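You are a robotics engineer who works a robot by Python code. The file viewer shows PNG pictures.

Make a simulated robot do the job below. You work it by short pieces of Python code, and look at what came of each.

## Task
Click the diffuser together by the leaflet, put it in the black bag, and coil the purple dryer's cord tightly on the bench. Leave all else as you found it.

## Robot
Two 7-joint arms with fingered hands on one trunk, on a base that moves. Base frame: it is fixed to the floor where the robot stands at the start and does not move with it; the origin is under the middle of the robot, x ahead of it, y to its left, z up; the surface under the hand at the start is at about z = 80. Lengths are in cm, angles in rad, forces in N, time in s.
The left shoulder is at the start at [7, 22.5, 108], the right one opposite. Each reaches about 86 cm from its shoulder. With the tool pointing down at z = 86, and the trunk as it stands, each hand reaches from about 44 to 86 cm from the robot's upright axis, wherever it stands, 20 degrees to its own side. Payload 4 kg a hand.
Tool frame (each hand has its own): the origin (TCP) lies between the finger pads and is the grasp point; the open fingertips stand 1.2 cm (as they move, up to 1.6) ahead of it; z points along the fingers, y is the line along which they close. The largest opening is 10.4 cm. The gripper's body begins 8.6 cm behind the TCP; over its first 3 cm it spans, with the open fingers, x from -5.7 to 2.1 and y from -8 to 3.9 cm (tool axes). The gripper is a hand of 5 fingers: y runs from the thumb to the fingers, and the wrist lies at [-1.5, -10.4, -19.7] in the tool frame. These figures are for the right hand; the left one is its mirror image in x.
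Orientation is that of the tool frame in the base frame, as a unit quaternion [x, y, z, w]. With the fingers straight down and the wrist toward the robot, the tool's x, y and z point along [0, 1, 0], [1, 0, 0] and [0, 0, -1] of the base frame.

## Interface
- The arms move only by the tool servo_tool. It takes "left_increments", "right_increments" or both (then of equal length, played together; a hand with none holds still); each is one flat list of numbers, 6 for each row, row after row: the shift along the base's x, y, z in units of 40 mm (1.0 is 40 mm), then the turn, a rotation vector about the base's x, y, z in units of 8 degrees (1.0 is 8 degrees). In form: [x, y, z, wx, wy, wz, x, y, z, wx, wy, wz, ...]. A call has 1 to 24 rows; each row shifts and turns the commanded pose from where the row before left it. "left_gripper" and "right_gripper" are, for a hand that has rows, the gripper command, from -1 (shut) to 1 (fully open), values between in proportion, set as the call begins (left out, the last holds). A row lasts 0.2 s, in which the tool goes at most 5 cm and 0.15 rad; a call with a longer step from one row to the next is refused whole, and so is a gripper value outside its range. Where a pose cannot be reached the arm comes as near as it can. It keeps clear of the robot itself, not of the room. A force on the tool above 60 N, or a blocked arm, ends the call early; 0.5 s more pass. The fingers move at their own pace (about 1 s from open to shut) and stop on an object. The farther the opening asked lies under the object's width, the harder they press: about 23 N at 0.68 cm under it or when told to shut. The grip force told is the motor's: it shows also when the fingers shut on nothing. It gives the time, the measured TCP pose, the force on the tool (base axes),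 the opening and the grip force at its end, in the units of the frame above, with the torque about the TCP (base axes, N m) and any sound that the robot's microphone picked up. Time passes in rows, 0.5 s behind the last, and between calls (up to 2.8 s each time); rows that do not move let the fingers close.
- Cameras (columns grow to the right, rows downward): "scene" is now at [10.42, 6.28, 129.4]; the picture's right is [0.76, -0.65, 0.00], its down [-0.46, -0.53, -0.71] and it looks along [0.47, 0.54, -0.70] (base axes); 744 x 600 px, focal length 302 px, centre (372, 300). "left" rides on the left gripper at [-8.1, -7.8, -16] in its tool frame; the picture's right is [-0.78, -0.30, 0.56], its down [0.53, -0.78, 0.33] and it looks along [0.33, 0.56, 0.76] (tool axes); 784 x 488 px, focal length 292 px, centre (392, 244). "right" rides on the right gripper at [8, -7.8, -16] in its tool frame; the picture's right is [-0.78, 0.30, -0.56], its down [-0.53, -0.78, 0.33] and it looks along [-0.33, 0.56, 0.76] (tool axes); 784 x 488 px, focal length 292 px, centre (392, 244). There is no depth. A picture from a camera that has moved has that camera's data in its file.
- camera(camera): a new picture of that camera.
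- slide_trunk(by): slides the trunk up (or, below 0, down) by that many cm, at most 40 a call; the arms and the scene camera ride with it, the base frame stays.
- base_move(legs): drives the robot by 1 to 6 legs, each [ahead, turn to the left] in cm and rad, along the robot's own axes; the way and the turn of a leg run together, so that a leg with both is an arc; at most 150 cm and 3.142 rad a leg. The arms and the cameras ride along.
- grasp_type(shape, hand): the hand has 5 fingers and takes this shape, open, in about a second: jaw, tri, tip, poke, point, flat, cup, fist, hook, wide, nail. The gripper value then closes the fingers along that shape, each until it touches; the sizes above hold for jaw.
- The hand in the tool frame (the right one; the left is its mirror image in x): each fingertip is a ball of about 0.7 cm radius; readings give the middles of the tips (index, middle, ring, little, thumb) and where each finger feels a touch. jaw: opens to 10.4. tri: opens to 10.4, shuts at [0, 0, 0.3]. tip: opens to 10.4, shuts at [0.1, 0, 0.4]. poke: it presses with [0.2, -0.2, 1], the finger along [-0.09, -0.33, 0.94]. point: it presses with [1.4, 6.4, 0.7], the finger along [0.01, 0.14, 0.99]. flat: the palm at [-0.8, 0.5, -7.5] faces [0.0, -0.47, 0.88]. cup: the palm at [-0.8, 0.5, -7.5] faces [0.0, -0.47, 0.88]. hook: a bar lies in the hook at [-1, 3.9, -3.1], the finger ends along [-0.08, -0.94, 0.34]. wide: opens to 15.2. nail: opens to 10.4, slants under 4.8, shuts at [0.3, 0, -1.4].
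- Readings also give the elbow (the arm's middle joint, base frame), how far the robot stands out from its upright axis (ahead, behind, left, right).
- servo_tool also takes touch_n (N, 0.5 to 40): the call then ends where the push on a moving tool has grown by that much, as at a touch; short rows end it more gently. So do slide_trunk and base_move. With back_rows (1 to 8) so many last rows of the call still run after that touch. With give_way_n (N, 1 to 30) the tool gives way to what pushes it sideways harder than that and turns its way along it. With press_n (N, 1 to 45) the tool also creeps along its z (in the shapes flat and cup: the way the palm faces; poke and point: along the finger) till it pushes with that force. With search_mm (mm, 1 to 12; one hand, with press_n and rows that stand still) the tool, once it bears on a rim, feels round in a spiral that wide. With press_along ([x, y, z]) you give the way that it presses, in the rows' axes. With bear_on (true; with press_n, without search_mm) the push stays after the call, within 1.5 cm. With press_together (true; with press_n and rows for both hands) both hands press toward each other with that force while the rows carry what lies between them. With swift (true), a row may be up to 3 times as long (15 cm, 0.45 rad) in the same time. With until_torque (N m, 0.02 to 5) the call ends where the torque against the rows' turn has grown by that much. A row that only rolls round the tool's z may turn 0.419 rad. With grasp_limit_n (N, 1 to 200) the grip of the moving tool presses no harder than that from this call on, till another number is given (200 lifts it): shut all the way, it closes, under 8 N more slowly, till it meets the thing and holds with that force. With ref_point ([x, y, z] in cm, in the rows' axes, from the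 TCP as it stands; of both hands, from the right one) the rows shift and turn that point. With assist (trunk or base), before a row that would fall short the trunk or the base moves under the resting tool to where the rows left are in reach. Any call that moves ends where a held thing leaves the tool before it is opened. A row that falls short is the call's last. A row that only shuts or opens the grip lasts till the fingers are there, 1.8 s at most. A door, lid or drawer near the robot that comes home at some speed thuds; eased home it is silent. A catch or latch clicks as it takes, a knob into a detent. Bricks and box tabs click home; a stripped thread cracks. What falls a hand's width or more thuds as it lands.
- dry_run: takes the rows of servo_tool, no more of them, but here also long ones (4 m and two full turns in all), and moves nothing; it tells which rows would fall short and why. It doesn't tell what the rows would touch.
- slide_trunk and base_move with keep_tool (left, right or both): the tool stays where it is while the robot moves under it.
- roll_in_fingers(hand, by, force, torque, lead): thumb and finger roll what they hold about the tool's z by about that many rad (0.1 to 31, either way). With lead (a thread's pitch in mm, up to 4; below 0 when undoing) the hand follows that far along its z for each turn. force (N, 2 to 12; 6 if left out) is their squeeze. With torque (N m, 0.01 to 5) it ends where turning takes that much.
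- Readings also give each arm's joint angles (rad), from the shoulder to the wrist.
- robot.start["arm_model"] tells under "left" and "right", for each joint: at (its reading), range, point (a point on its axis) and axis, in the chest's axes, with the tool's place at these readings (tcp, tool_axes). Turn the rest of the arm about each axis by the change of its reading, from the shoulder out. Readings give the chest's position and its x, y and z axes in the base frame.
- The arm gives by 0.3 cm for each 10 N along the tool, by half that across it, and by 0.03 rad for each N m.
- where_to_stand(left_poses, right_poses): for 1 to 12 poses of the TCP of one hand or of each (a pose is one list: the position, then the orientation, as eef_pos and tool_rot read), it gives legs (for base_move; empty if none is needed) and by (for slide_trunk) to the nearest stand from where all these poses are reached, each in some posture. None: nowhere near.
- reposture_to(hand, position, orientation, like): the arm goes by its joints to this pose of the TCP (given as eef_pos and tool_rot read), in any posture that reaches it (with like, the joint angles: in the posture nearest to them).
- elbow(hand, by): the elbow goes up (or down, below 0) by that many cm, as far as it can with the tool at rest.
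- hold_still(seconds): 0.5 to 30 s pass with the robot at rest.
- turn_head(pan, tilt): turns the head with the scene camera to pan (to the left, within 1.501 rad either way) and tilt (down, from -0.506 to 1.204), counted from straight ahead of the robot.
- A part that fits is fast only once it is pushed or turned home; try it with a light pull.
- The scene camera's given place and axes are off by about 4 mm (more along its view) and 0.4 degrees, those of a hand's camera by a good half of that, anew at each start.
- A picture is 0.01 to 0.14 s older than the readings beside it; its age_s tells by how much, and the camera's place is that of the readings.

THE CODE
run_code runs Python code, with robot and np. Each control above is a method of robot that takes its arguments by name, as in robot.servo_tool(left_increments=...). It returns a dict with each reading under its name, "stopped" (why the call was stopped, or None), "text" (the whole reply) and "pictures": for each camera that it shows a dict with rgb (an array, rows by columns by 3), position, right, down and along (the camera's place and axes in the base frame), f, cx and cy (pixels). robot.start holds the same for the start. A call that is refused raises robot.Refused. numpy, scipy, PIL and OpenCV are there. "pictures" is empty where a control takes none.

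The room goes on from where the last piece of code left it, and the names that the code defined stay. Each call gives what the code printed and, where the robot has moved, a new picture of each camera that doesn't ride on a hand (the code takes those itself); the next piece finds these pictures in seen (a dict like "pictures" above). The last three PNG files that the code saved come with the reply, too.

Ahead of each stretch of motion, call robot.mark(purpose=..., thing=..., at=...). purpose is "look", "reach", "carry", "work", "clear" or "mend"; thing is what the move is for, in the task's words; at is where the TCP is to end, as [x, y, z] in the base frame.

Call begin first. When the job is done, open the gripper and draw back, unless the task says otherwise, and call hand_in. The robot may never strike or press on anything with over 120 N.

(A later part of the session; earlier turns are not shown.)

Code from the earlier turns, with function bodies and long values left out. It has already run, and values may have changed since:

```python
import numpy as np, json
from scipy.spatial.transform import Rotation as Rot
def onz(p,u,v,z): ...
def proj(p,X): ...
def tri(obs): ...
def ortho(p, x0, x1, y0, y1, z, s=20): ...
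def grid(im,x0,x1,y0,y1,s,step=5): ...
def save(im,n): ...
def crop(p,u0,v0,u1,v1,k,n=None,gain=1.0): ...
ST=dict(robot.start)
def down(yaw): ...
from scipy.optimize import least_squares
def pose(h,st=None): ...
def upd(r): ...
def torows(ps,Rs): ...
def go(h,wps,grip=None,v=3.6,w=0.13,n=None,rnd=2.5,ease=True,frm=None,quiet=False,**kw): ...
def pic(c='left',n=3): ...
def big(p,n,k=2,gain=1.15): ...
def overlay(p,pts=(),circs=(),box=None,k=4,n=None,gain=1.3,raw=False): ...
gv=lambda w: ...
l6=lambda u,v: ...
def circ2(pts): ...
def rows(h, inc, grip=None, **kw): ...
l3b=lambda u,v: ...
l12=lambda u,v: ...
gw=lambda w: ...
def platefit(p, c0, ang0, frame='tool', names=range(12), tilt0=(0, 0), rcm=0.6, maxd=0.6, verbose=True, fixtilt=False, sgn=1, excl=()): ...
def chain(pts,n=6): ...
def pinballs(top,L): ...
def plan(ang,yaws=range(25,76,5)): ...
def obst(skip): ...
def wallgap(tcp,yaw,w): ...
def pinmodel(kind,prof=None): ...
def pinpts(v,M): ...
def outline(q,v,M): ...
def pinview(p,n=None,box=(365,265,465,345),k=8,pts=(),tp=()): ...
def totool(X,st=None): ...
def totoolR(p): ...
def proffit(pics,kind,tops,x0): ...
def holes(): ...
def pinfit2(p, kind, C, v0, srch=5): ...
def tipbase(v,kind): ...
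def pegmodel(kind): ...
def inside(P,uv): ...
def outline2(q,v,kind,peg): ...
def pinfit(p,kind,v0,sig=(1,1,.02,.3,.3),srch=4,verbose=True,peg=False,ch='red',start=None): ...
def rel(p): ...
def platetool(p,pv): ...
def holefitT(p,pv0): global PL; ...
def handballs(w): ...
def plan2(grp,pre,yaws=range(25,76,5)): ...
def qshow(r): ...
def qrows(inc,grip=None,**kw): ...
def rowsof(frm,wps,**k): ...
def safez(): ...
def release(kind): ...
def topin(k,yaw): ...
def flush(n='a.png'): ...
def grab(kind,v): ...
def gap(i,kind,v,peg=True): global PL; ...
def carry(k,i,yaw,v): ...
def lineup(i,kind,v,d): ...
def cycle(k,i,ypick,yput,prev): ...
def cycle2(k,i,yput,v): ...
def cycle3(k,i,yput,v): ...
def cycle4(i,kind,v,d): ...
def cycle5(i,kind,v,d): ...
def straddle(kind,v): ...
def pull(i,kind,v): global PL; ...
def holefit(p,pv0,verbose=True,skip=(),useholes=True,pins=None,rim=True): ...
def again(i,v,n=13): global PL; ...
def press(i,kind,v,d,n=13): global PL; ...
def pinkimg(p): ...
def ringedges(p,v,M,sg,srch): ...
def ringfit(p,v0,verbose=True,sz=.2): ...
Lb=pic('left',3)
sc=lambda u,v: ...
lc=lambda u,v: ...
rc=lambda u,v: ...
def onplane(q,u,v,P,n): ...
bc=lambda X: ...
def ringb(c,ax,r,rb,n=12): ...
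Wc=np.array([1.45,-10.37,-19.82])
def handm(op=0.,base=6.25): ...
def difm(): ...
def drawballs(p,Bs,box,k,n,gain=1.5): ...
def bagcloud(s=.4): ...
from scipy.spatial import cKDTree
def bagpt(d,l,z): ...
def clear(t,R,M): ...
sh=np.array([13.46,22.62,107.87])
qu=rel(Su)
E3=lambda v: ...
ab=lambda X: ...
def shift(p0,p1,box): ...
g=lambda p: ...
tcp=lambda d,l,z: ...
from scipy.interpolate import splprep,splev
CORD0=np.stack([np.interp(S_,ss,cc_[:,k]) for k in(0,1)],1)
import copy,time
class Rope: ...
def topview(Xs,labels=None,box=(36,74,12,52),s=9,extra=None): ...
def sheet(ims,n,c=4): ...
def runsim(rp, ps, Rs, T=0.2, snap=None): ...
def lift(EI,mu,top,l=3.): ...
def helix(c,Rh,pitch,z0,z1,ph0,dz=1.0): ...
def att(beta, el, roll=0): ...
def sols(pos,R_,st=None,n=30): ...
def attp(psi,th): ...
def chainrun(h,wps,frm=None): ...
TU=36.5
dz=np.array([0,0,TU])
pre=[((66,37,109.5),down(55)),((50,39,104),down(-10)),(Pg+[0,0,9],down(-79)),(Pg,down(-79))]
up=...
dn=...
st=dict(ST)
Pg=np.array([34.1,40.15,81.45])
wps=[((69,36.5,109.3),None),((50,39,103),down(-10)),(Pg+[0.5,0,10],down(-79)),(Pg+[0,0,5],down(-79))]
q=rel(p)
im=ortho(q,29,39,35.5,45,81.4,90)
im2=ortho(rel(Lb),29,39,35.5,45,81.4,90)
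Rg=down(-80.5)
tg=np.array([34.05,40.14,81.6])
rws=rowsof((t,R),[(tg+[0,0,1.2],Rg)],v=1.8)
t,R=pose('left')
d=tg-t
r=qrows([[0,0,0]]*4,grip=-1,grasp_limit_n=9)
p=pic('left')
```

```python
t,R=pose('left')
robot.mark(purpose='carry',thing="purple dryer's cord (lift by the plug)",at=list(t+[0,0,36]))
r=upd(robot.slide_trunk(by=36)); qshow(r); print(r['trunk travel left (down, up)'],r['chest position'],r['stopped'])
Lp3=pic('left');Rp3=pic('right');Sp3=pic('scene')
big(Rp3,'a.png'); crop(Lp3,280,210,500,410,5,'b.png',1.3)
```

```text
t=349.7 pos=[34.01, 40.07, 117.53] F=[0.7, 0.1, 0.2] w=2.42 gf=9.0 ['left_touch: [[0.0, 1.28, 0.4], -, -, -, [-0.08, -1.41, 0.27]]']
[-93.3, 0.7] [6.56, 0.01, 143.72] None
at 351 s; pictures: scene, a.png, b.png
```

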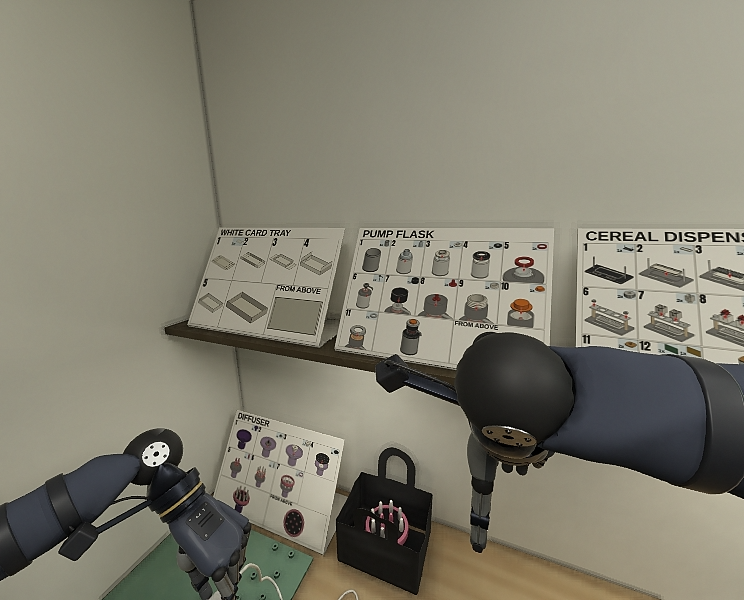

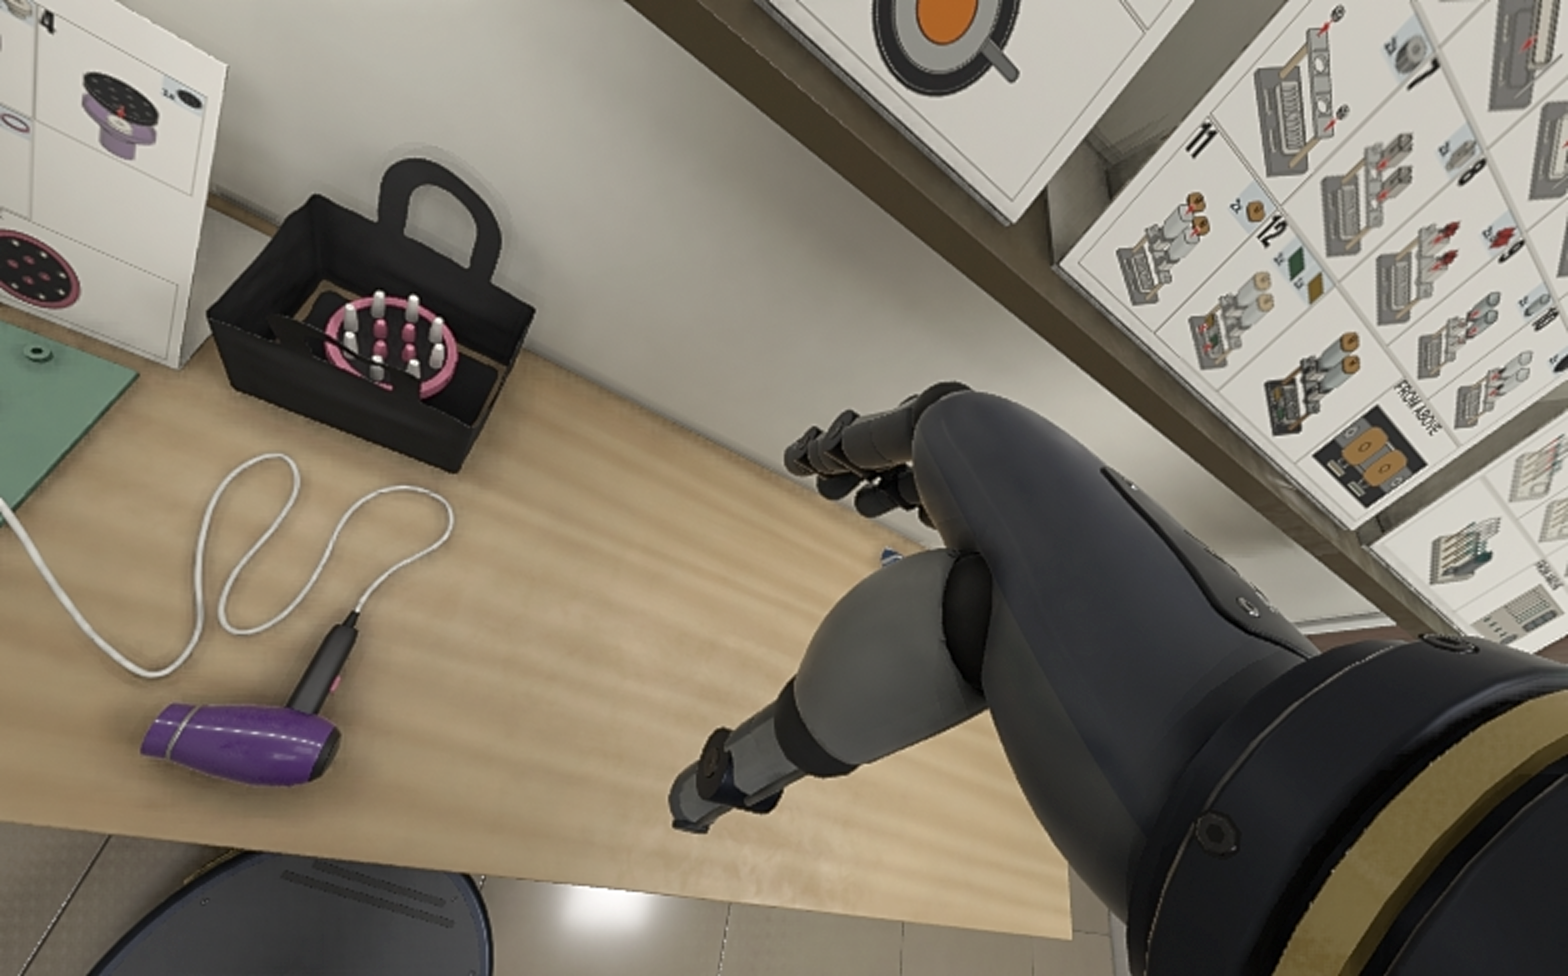

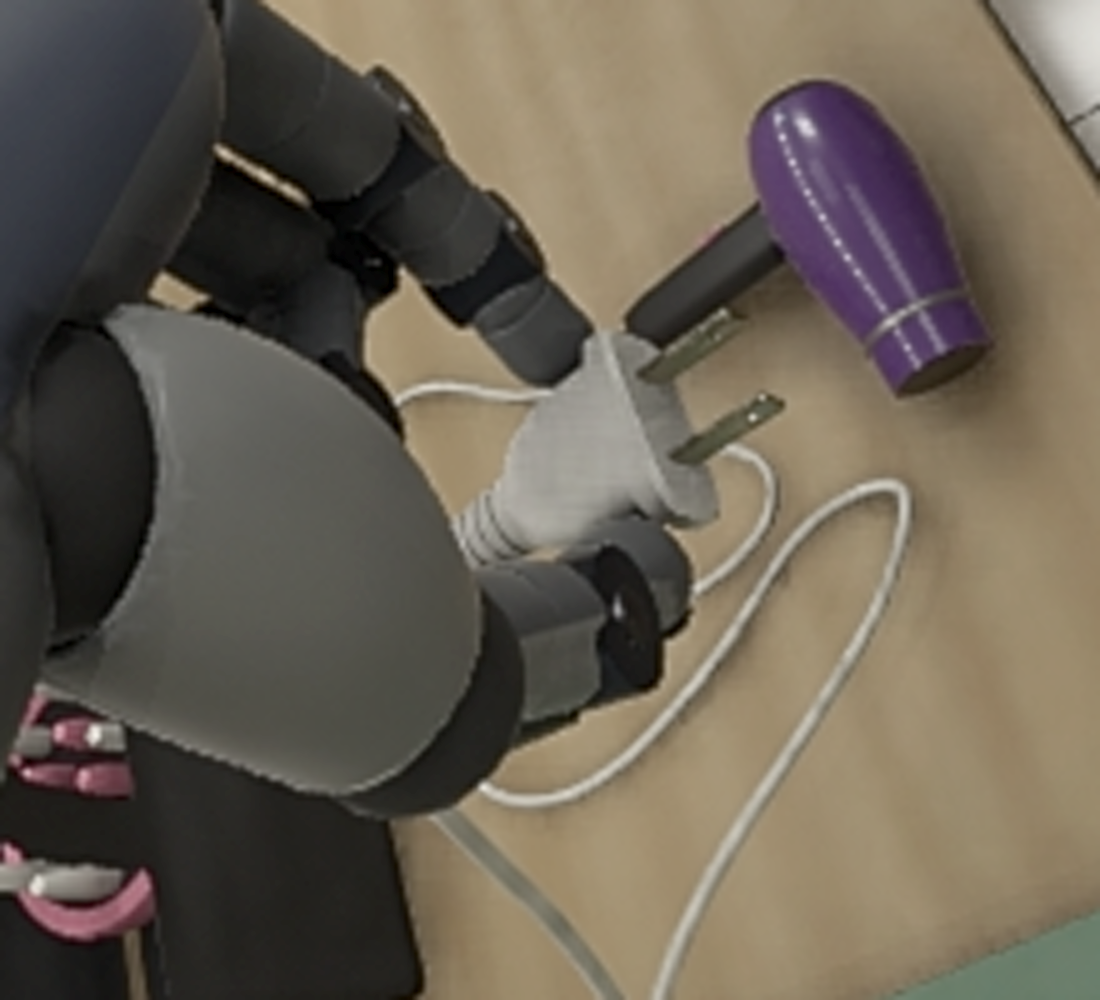

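```python
q5=rel(Sp3)
print('shelf',[ab(tri([(qu,*a),(q5,*b)])[0]) for a,b in [((140,190.5),(163,328.5)),((582.5,161.5),(552,379))][:1]])
qr3=rel(Rp3)
for z in (141.5,142.2,143): print(z,ab(onz(qr3,700/2,0,z)),ab(onz(qr3,1290/2,520/2,z)),ab(onz(q5,163,328.5,z)),ab(onz(q5,375,364.5,z)))
robot.mark(purpose='look',thing="purple dryer's cord",at=list(pose('left')[0]))
r=upd(robot.turn_head(pan=0.65,tilt=0.85))
Sp4=pic('scene'); big(Lp3,'a.png'); crop(Sp4,230,250,530,520,4,'b.png',1.2)
```

```text
shelf [array([ 71.4,  82.9, 142.1])]
141.5 [ 72.6   8.6 141.5] [ 70.4 -43.4 141.5] [ 72.3  84.8 141.5] [ 72.5  21.5 141.5]
142.2 [ 71.1   8.5 142.2] [ 69.1 -40.7 142.2] [ 71.   82.8 142.2] [ 71.2  21.  142.2]
143 [ 69.4   8.5 143. ] [ 67.5 -37.6 143. ] [ 69.5  80.5 143. ] [ 69.7  20.5 143. ]
at 353 s; pictures: scene, a.png, b.png
```

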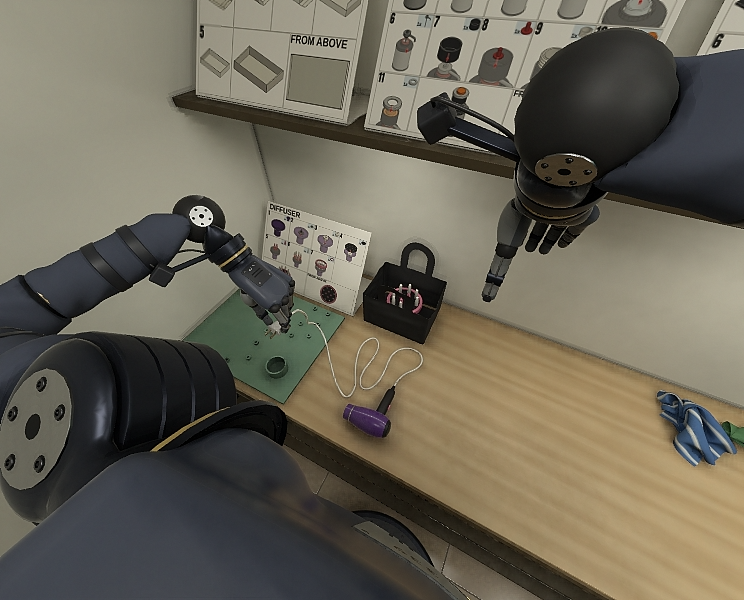

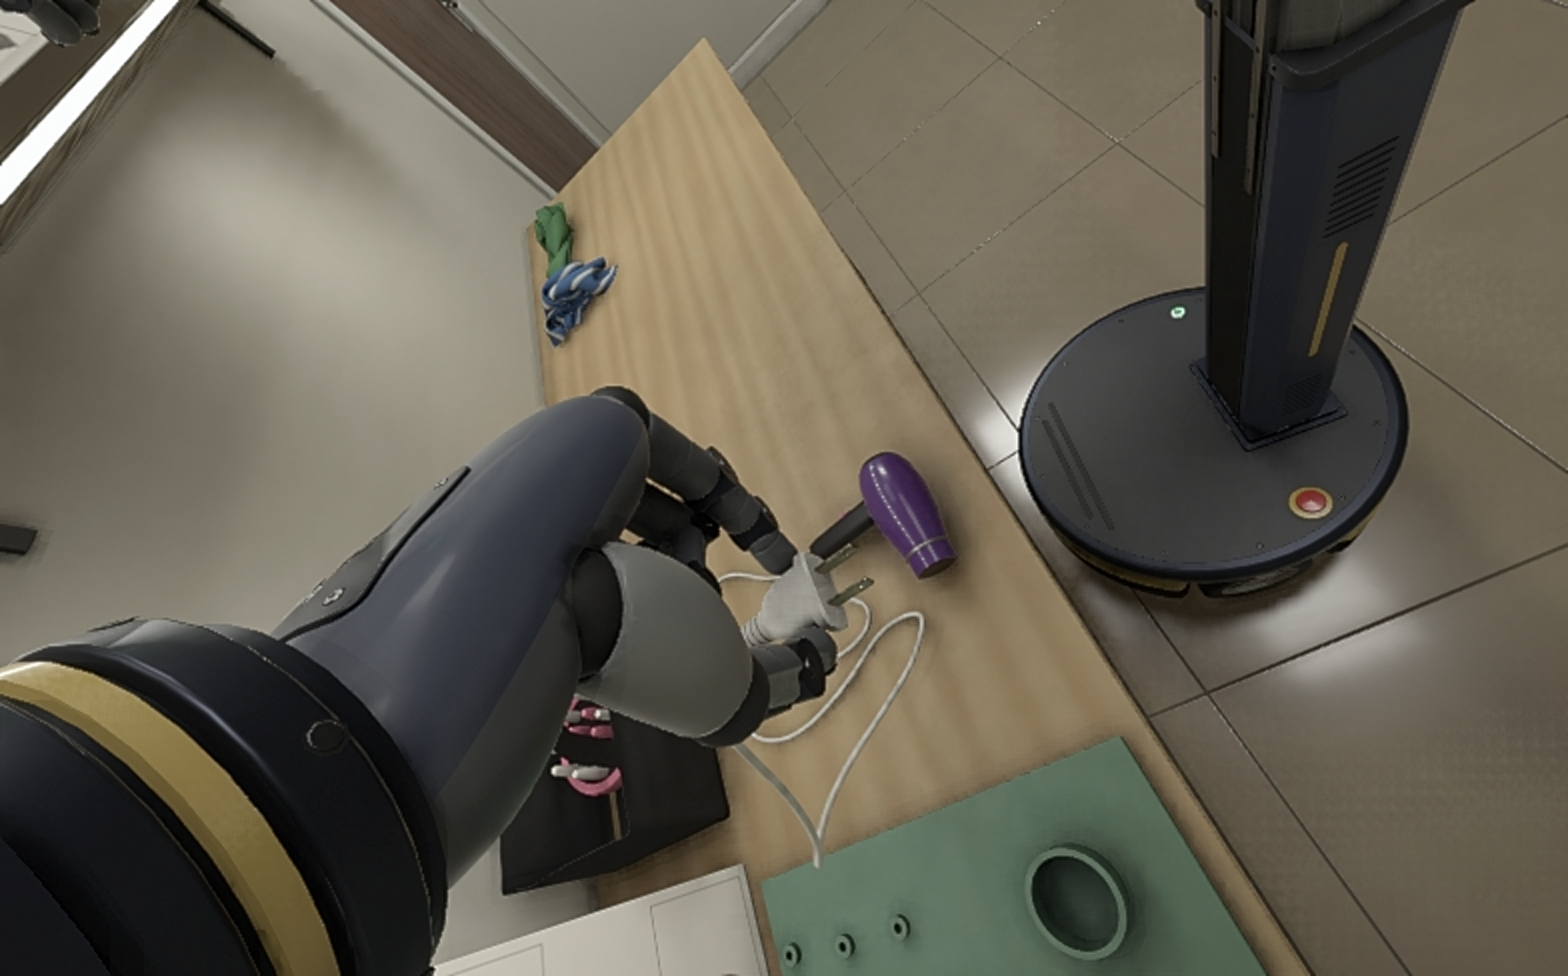

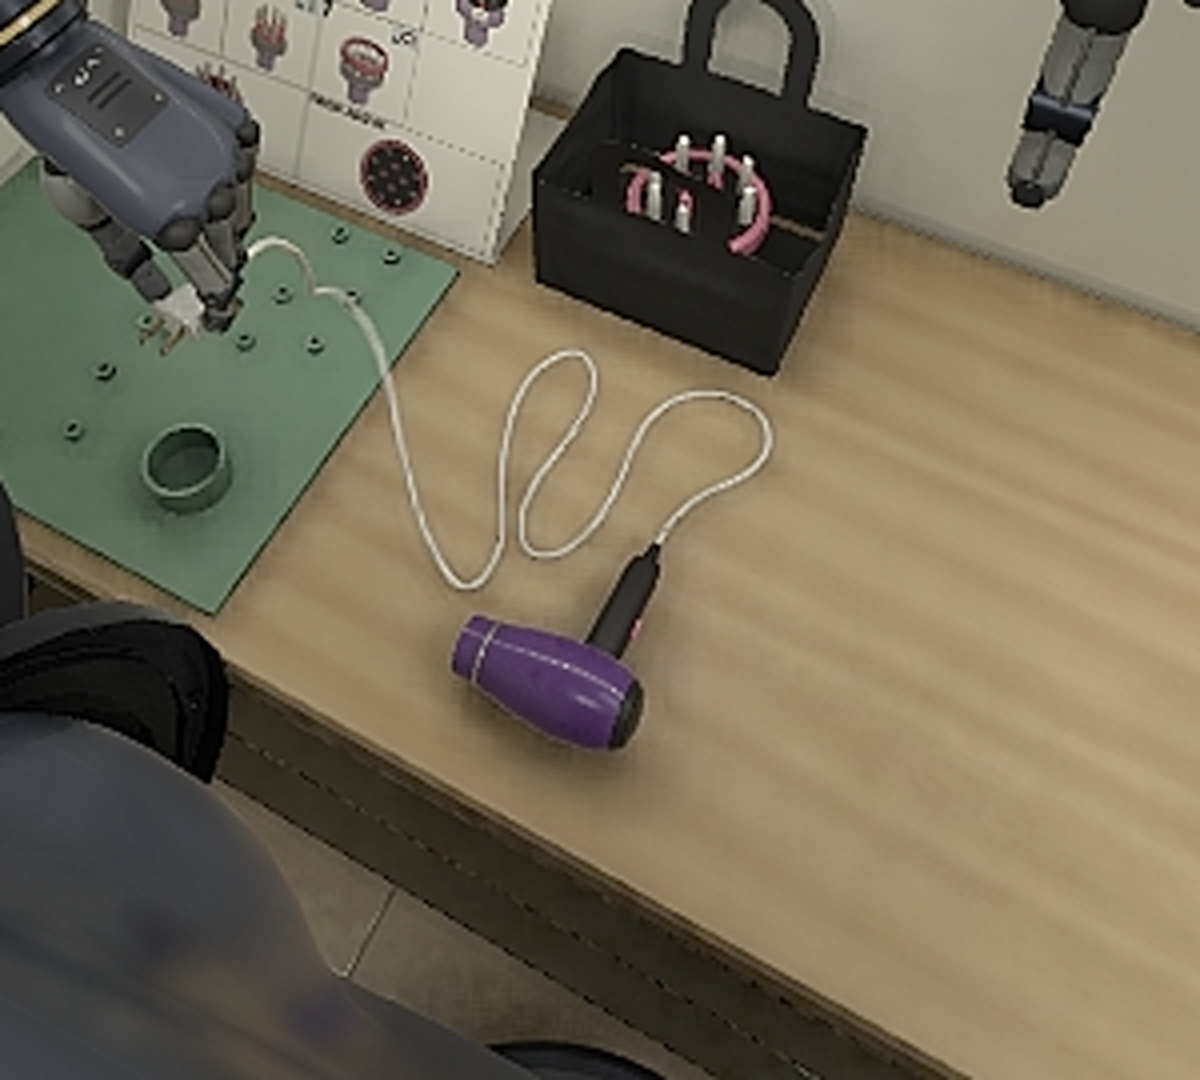

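```python
Sp4=pic('scene',6);Rp4=pic('right',5);Lp4=pic('left',5)
crop(Sp4,260,290,390,410,9,'a.png',1.0)
crop(Lp4,330,270,490,450,6,'b.png',1.0)
crop(Rp4,0,200,240,360,5,'c.png',1.0)
print(ST['left_wrist_force'],ST['left_moment'])
```

```text
[0.8, 0.2, -0.4] [0.01, 0.02, -0.02]
at 354 s; pictures: a.png, b.png, c.png
```

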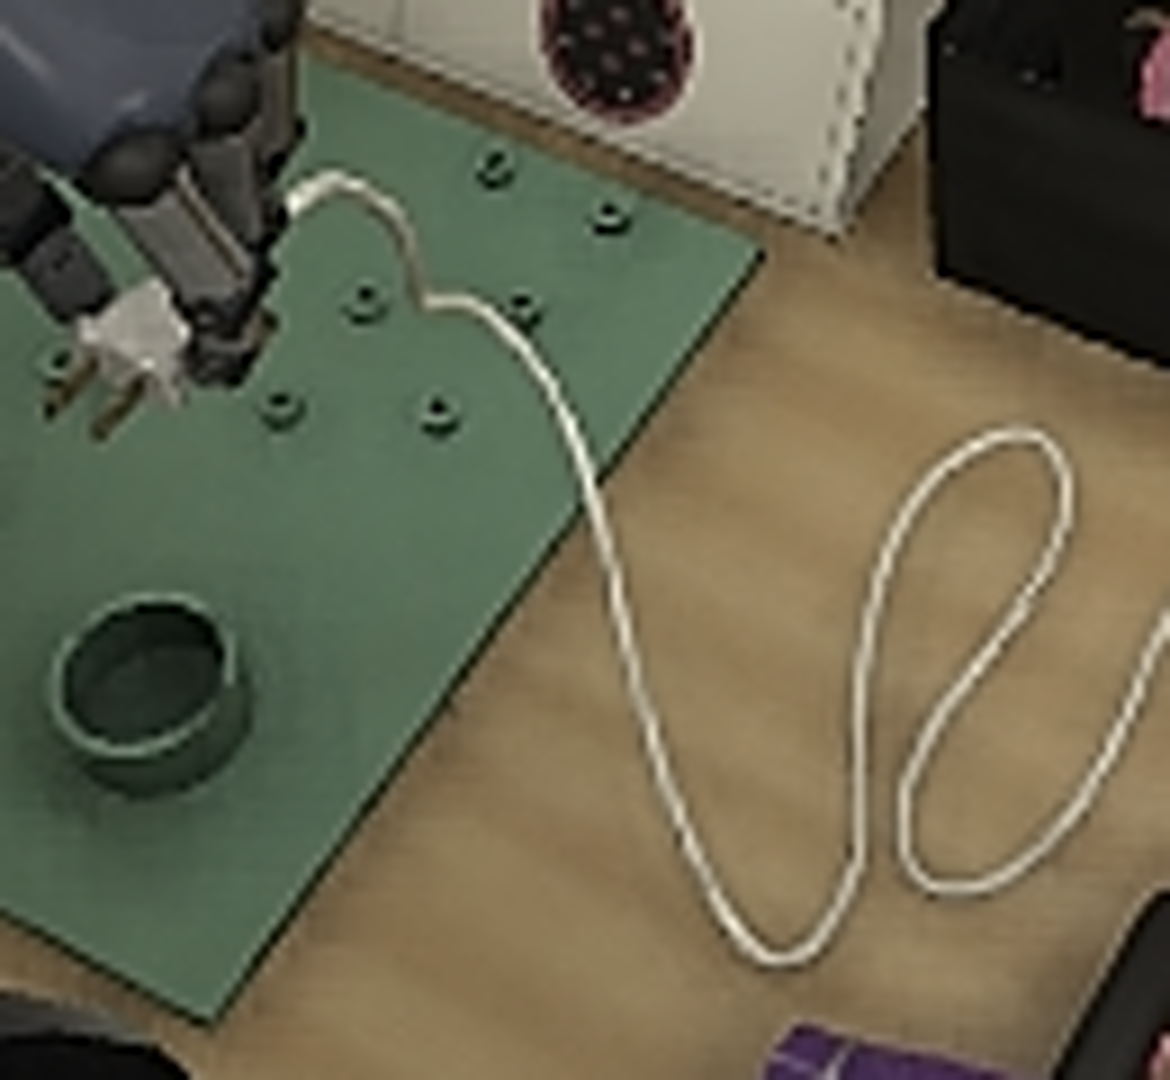

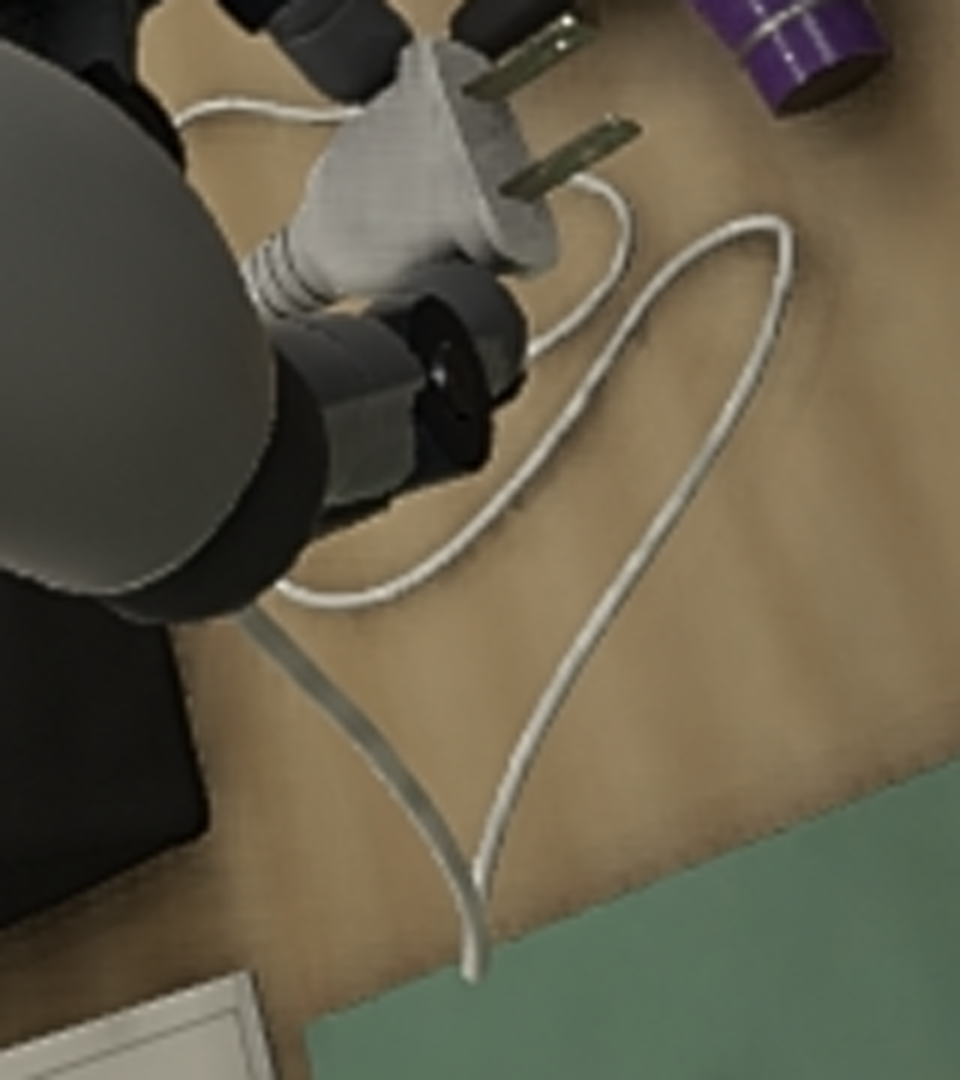

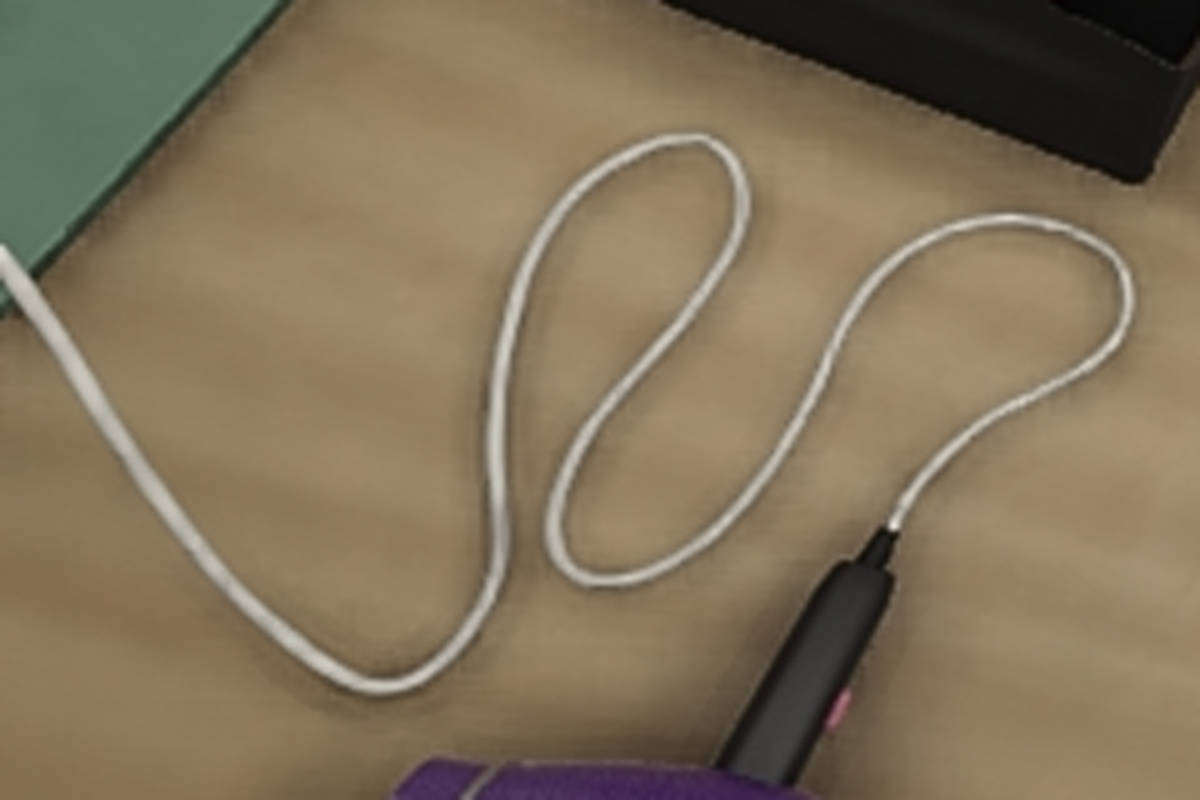

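```python
def poly(px,off,k):
    P=np.array(px,float)/k+off;tck,_=splprep(P.T,s=0.0,k=min(3,len(P)-1));return np.array(splev(np.linspace(0,1,len(P)*25),tck)).T
oS=poly([(290,207),(335,180),(385,205),(410,255),(425,300),(470,303),(520,345),(565,420),(600,520),(630,660),(665,790),(715,900),(775,960),(825,930),(857,860),(860,720),(875,590),(920,495),(1020,432),(1068,490),(1040,580),(980,670),(920,755),(905,830),(950,888),(1040,850),(1115,745),(1165,620)],(260,290),9)
oL=poly([(245,615),(300,672),(370,745),(435,835),(475,915),(472,975)],(330,270),6)
oL2=poly([(472,975),(485,870),(520,760),(580,650),(655,535),(730,415),(780,305),(783,232),(745,222),(680,262),(625,330),(570,415),(500,505),(420,575),(340,602),(285,588)],(330,270),6)
oR=poly([(0,255),(90,395),(170,515),(260,615),(335,672),(390,686),(460,640),(500,555),(497,430),(512,310),(560,210),(640,150),(700,138),(740,200),(705,290),(630,380),(570,470),(555,540),(610,582),(700,545),(780,455),(830,355),(885,265),(1010,218),(1110,252),(1125,320),(1060,380),(970,432),(895,525)],(0,200),5)
def fitcurve(X0,obs,end,tan,l,fixed=0,wb=1.0,its=8):
    X=X0.copy();n=len(X);up=6;W=np.zeros(((n-1)*up+1,n))
    from scipy.interpolate import CubicSpline
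    W=CubicSpline(np.arange(n),np.eye(n),bc_type='natural')(np.arange((n-1)*up+1)/up)
    for it in range(its):
        D=W@X;A=[]
        for q,O,rg_ in obs:
            u=proj(q,D);i0,i1=int(rg_[0]/l*up),min(len(D),int(rg_[1]/l*up));j=cKDTree(u[i0:i1]).query(O[::6])[1]+i0
            tg=np.gradient(O,axis=0)[::6];tg/=np.linalg.norm(tg,axis=1)[:,None];A.append((q,O[::6],j,np.stack([tg[:,1],-tg[:,0]],1),tg))
        def f(v):
            Y=v.reshape(-1,3);D=W@Y;r=[]
            for q,O,j,nn,tg in A: d=proj(q,D[j])-O;r+=[(d*nn).sum(1),.15*(d*tg).sum(1)]
            r+=[8*(np.linalg.norm(np.diff(Y,axis=0),axis=1)-l),wb*np.diff(Y,3,axis=0).ravel(),5*(Y[-1]-end),2*(Y[-1]-Y[-2]-tan*l),10*np.minimum(Y[:,2]-80.5,0),3*(Y[:fixed]-X0[:fixed])[:,2],2*(Y[0]-X0[0])]
            return np.concatenate(r)
        X=least_squares(f,X.ravel(),loss='soft_l1',max_nfev=8).x.reshape(-1,3)
    return X
def resamp(P,n):
    P=np.array(P,float);c=np.r_[0,np.cumsum(np.linalg.norm(np.diff(P,axis=0),axis=1))];u=np.linspace(0,c[-1],n);return np.stack([np.interp(u,c,P[:,k]) for k in range(P.shape[1])],1)
t,R=pose('left');E0=np.array([2.75,0,.35]);end=t+R.apply(E0);tan=R.apply([-1,0,0])
qS,qL,qR=rel(Sp4),rel(Lp4),rel(Rp4)
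k1=tri([(qS,260+425/9,290+300/9),(qL,330+472/6,270+975/6)]);print(k1)
ini=np.vstack([np.c_[CORD0[:175],[80.5]*175],[[42,36,82],[44,39,89],[47,43,96],k1[0],[45,43,109],[42,41.5,115.5],end]])
X0=resamp(ini,69);t0=time.time()
XC=fitcurve(X0,[(qS,oS,(25,137)),(qL,oL,(108,130)),(qL,oL2,(62,114)),(qR,oR,(0,115))],end,tan,137.07/68,fixed=34)
print(time.time()-t0);print(np.c_[np.arange(69)*137.07/68,XC,np.r_[0,np.degrees(np.arccos(np.clip(((lambda T:(T[1:]*T[:-1]).sum(1))(np.diff(XC,axis=0)/np.linalg.norm(np.diff(XC,axis=0),axis=1)[:,None])),-1,1))),0]][30:].round(1))
a=overlay(qS,pts=XC,box=(260,290,430,410),k=5,raw=True);b=overlay(qL,pts=XC,box=(300,260,490,460),k=3,raw=True);save(np.hstack([a,b]),'a.png')
```

```text
(array([46.74, 49.06, 97.8 ]), [0.27, 0.27])
8.329701662063599
[[ 60.5  63.1  37.5  80.5  66.2]
 [ 62.5  62.   39.   80.6  40.3]
 [ 64.5  60.   39.5  80.7  15.2]
 [ 66.5  58.   39.4  80.9  12.5]
 [ 68.5  56.   38.9  81.    8.9]
 [ 70.6  54.2  38.1  81.1   6. ]
 [ 72.6  52.4  37.2  81.1   5.4]
 [ 74.6  50.8  36.   81.1   5.2]
 [ 76.6  49.2  34.8  81.    0.7]
 [ 78.6  47.7  33.5  80.9   8.6]
 [ 80.6  46.   32.4  81.   12.7]
 [ 82.6  44.1  31.7  81.1  26.8]
 [ 84.7  42.2  31.9  81.   66.2]
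 [ 86.7  41.5  33.5  81.7  34.9]
 [ 88.7  41.9  35.   82.9   6.5]
 [ 90.7  42.5  36.4  84.1   3.6]
 [ 92.7  43.2  37.8  85.4   3.1]
 [ 94.7  44.   39.1  86.6   2.8]
 [ 96.8  44.9  40.4  87.8   2.3]
 [ 98.8  45.9  41.6  88.9   2.1]
 [100.8  46.9  43.   90.    1.6]
 [102.8  47.8  44.3  91.1  12.5]
 [104.8  48.4  45.8  92.4  13.7]
 [106.8  48.5  47.2  93.8  17.4]
 [108.8  48.2  48.3  95.4  23.5]
 [110.9  47.3  48.8  97.2  22.8]
 [112.9  46.2  48.5  98.8  23.3]
 [114.9  45.3  47.5 100.3  20.1]
 [116.9  45.   46.2 101.8   6.7]
 [118.9  45.   44.9 103.3  11.5]
 [120.9  44.9  43.8 105.1  19.7]
 [123.   44.3  43.3 106.9  15.4]
 [125.   43.3  43.1 108.6   2.3]
 [127.   42.4  42.9 110.4  10.7]
 [129.   41.7  42.5 112.2   5.1]
 [131.   41.   41.8 114.    5.1]
 [133.   40.1  41.2 115.7  17.1]
 [135.1  38.7  40.6 117.   39.5]
 [137.1  36.7  40.5 117.2   0. ]]
at 354 s; pictures: a.png
```

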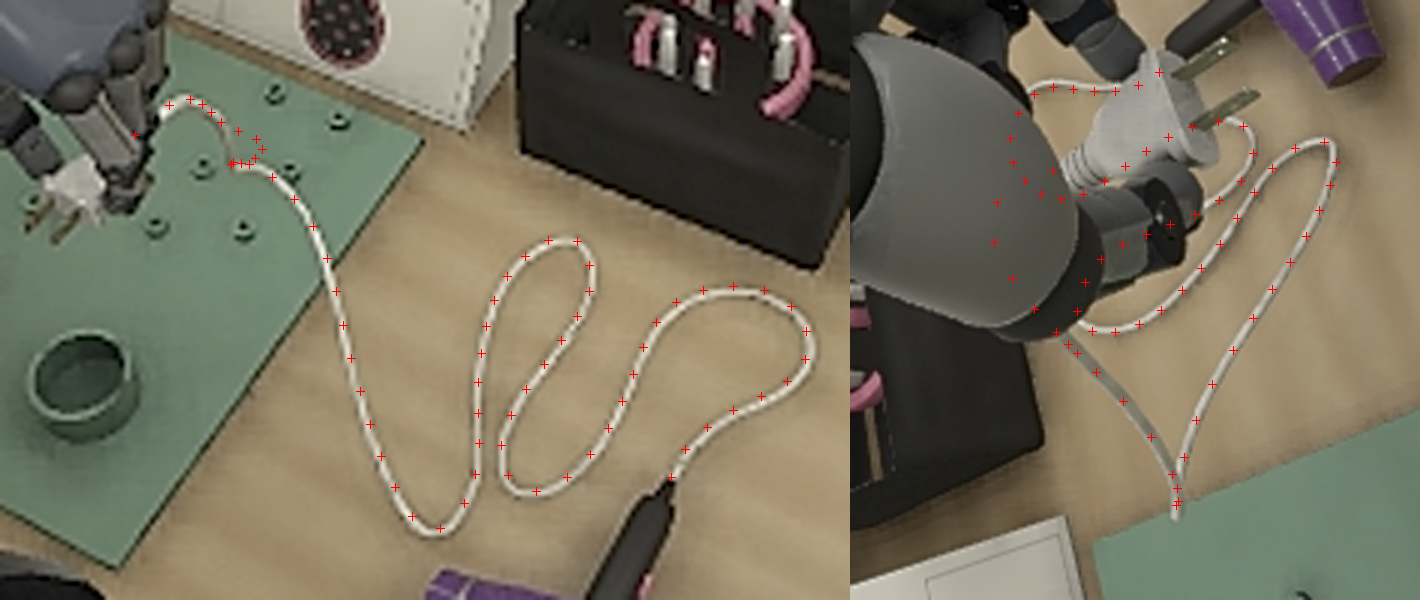

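```python
g=lambda p:crop(p,330,270,490,450,5,None,1.0).astype(float).mean(2)
save(np.stack([g(Lp3),g(Lp4),g(Lp4)],2).astype(np.uint8),'b.png');print(Lp3['st']['time_s'],Lp4['st']['time_s'])
ini=np.vstack([XC[:53],k1[0]+[.5,0,0],[46.2,47.8,102],[45.6,45.5,108],[44.5,43.5,113],[41.5,41.8,116.3],end])
X0=resamp(ini,69);print(np.linalg.norm(np.diff(X0,axis=0),axis=1).sum())
oS1=oS[:112];oS2=oS[112:]
XC=fitcurve(X0,[(qS,oS1,(109,137)),(qS,oS2,(25,112)),(qL,oL,(108,130)),(qL,oL2,(62,114)),(qR,oR,(0,115))],end,tan,137.07/68,fixed=34,wb=1.5)
def bend(X):
    T=np.diff(X,axis=0);T/=np.linalg.norm(T,axis=1)[:,None];return np.r_[0,np.degrees(np.arccos(np.clip((T[1:]*T[:-1]).sum(1),-1,1))),0]
print(np.c_[np.arange(69)*137.07/68,XC,bend(XC)][40:].round(1))
a=overlay(qS,pts=XC,box=(260,290,430,410),k=5,raw=True);b=overlay(qL,pts=XC,box=(300,260,490,460),k=3,raw=True);save(np.hstack([a,b]),'a.png')
overlay(rel(Sp3),pts=XC,box=(200,530,320,600),k=8,raw=True,n='c.png')
```

```text
349.7 352.2
136.22479461088975
[[ 80.6  46.   32.4  81.   13. ]
 [ 82.6  44.2  31.8  81.1  25.1]
 [ 84.7  42.2  31.9  81.1  62.7]
 [ 86.7  41.5  33.5  81.8  36. ]
 [ 88.7  42.   35.   83.    7.1]
 [ 90.7  42.6  36.5  84.2   3.9]
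 [ 92.7  43.3  37.9  85.4   2.8]
 [ 94.7  44.1  39.2  86.7   2.7]
 [ 96.8  45.   40.5  87.9   2.1]
 [ 98.8  46.   41.8  89.1   1.9]
 [100.8  46.9  43.1  90.2   3.4]
 [102.8  47.9  44.5  91.2   5.9]
 [104.8  48.7  46.   92.2  15.9]
 [106.8  49.   47.5  93.4  28. ]
 [108.8  48.6  48.5  95.   28.7]
 [110.9  47.6  48.8  96.7  20.9]
 [112.9  46.4  48.4  98.3  15.9]
 [114.9  45.6  47.5  99.9  13.5]
 [116.9  45.1  46.3 101.5   3.9]
 [118.9  44.7  45.3 103.2  10.7]
 [120.9  44.1  44.7 105.    6.6]
 [123.   43.4  44.2 106.8   3.9]
 [125.   42.9  43.6 108.7   3. ]
 [127.   42.3  42.9 110.5   2. ]
 [129.   41.7  42.3 112.2   3.1]
 [131.   41.   41.6 114.    6.7]
 [133.   40.1  41.1 115.7  18.6]
 [135.1  38.7  40.7 117.   36.4]
 [137.1  36.7  40.5 117.2   0. ]]
at 354 s; pictures: b.png, a.png, c.png
```

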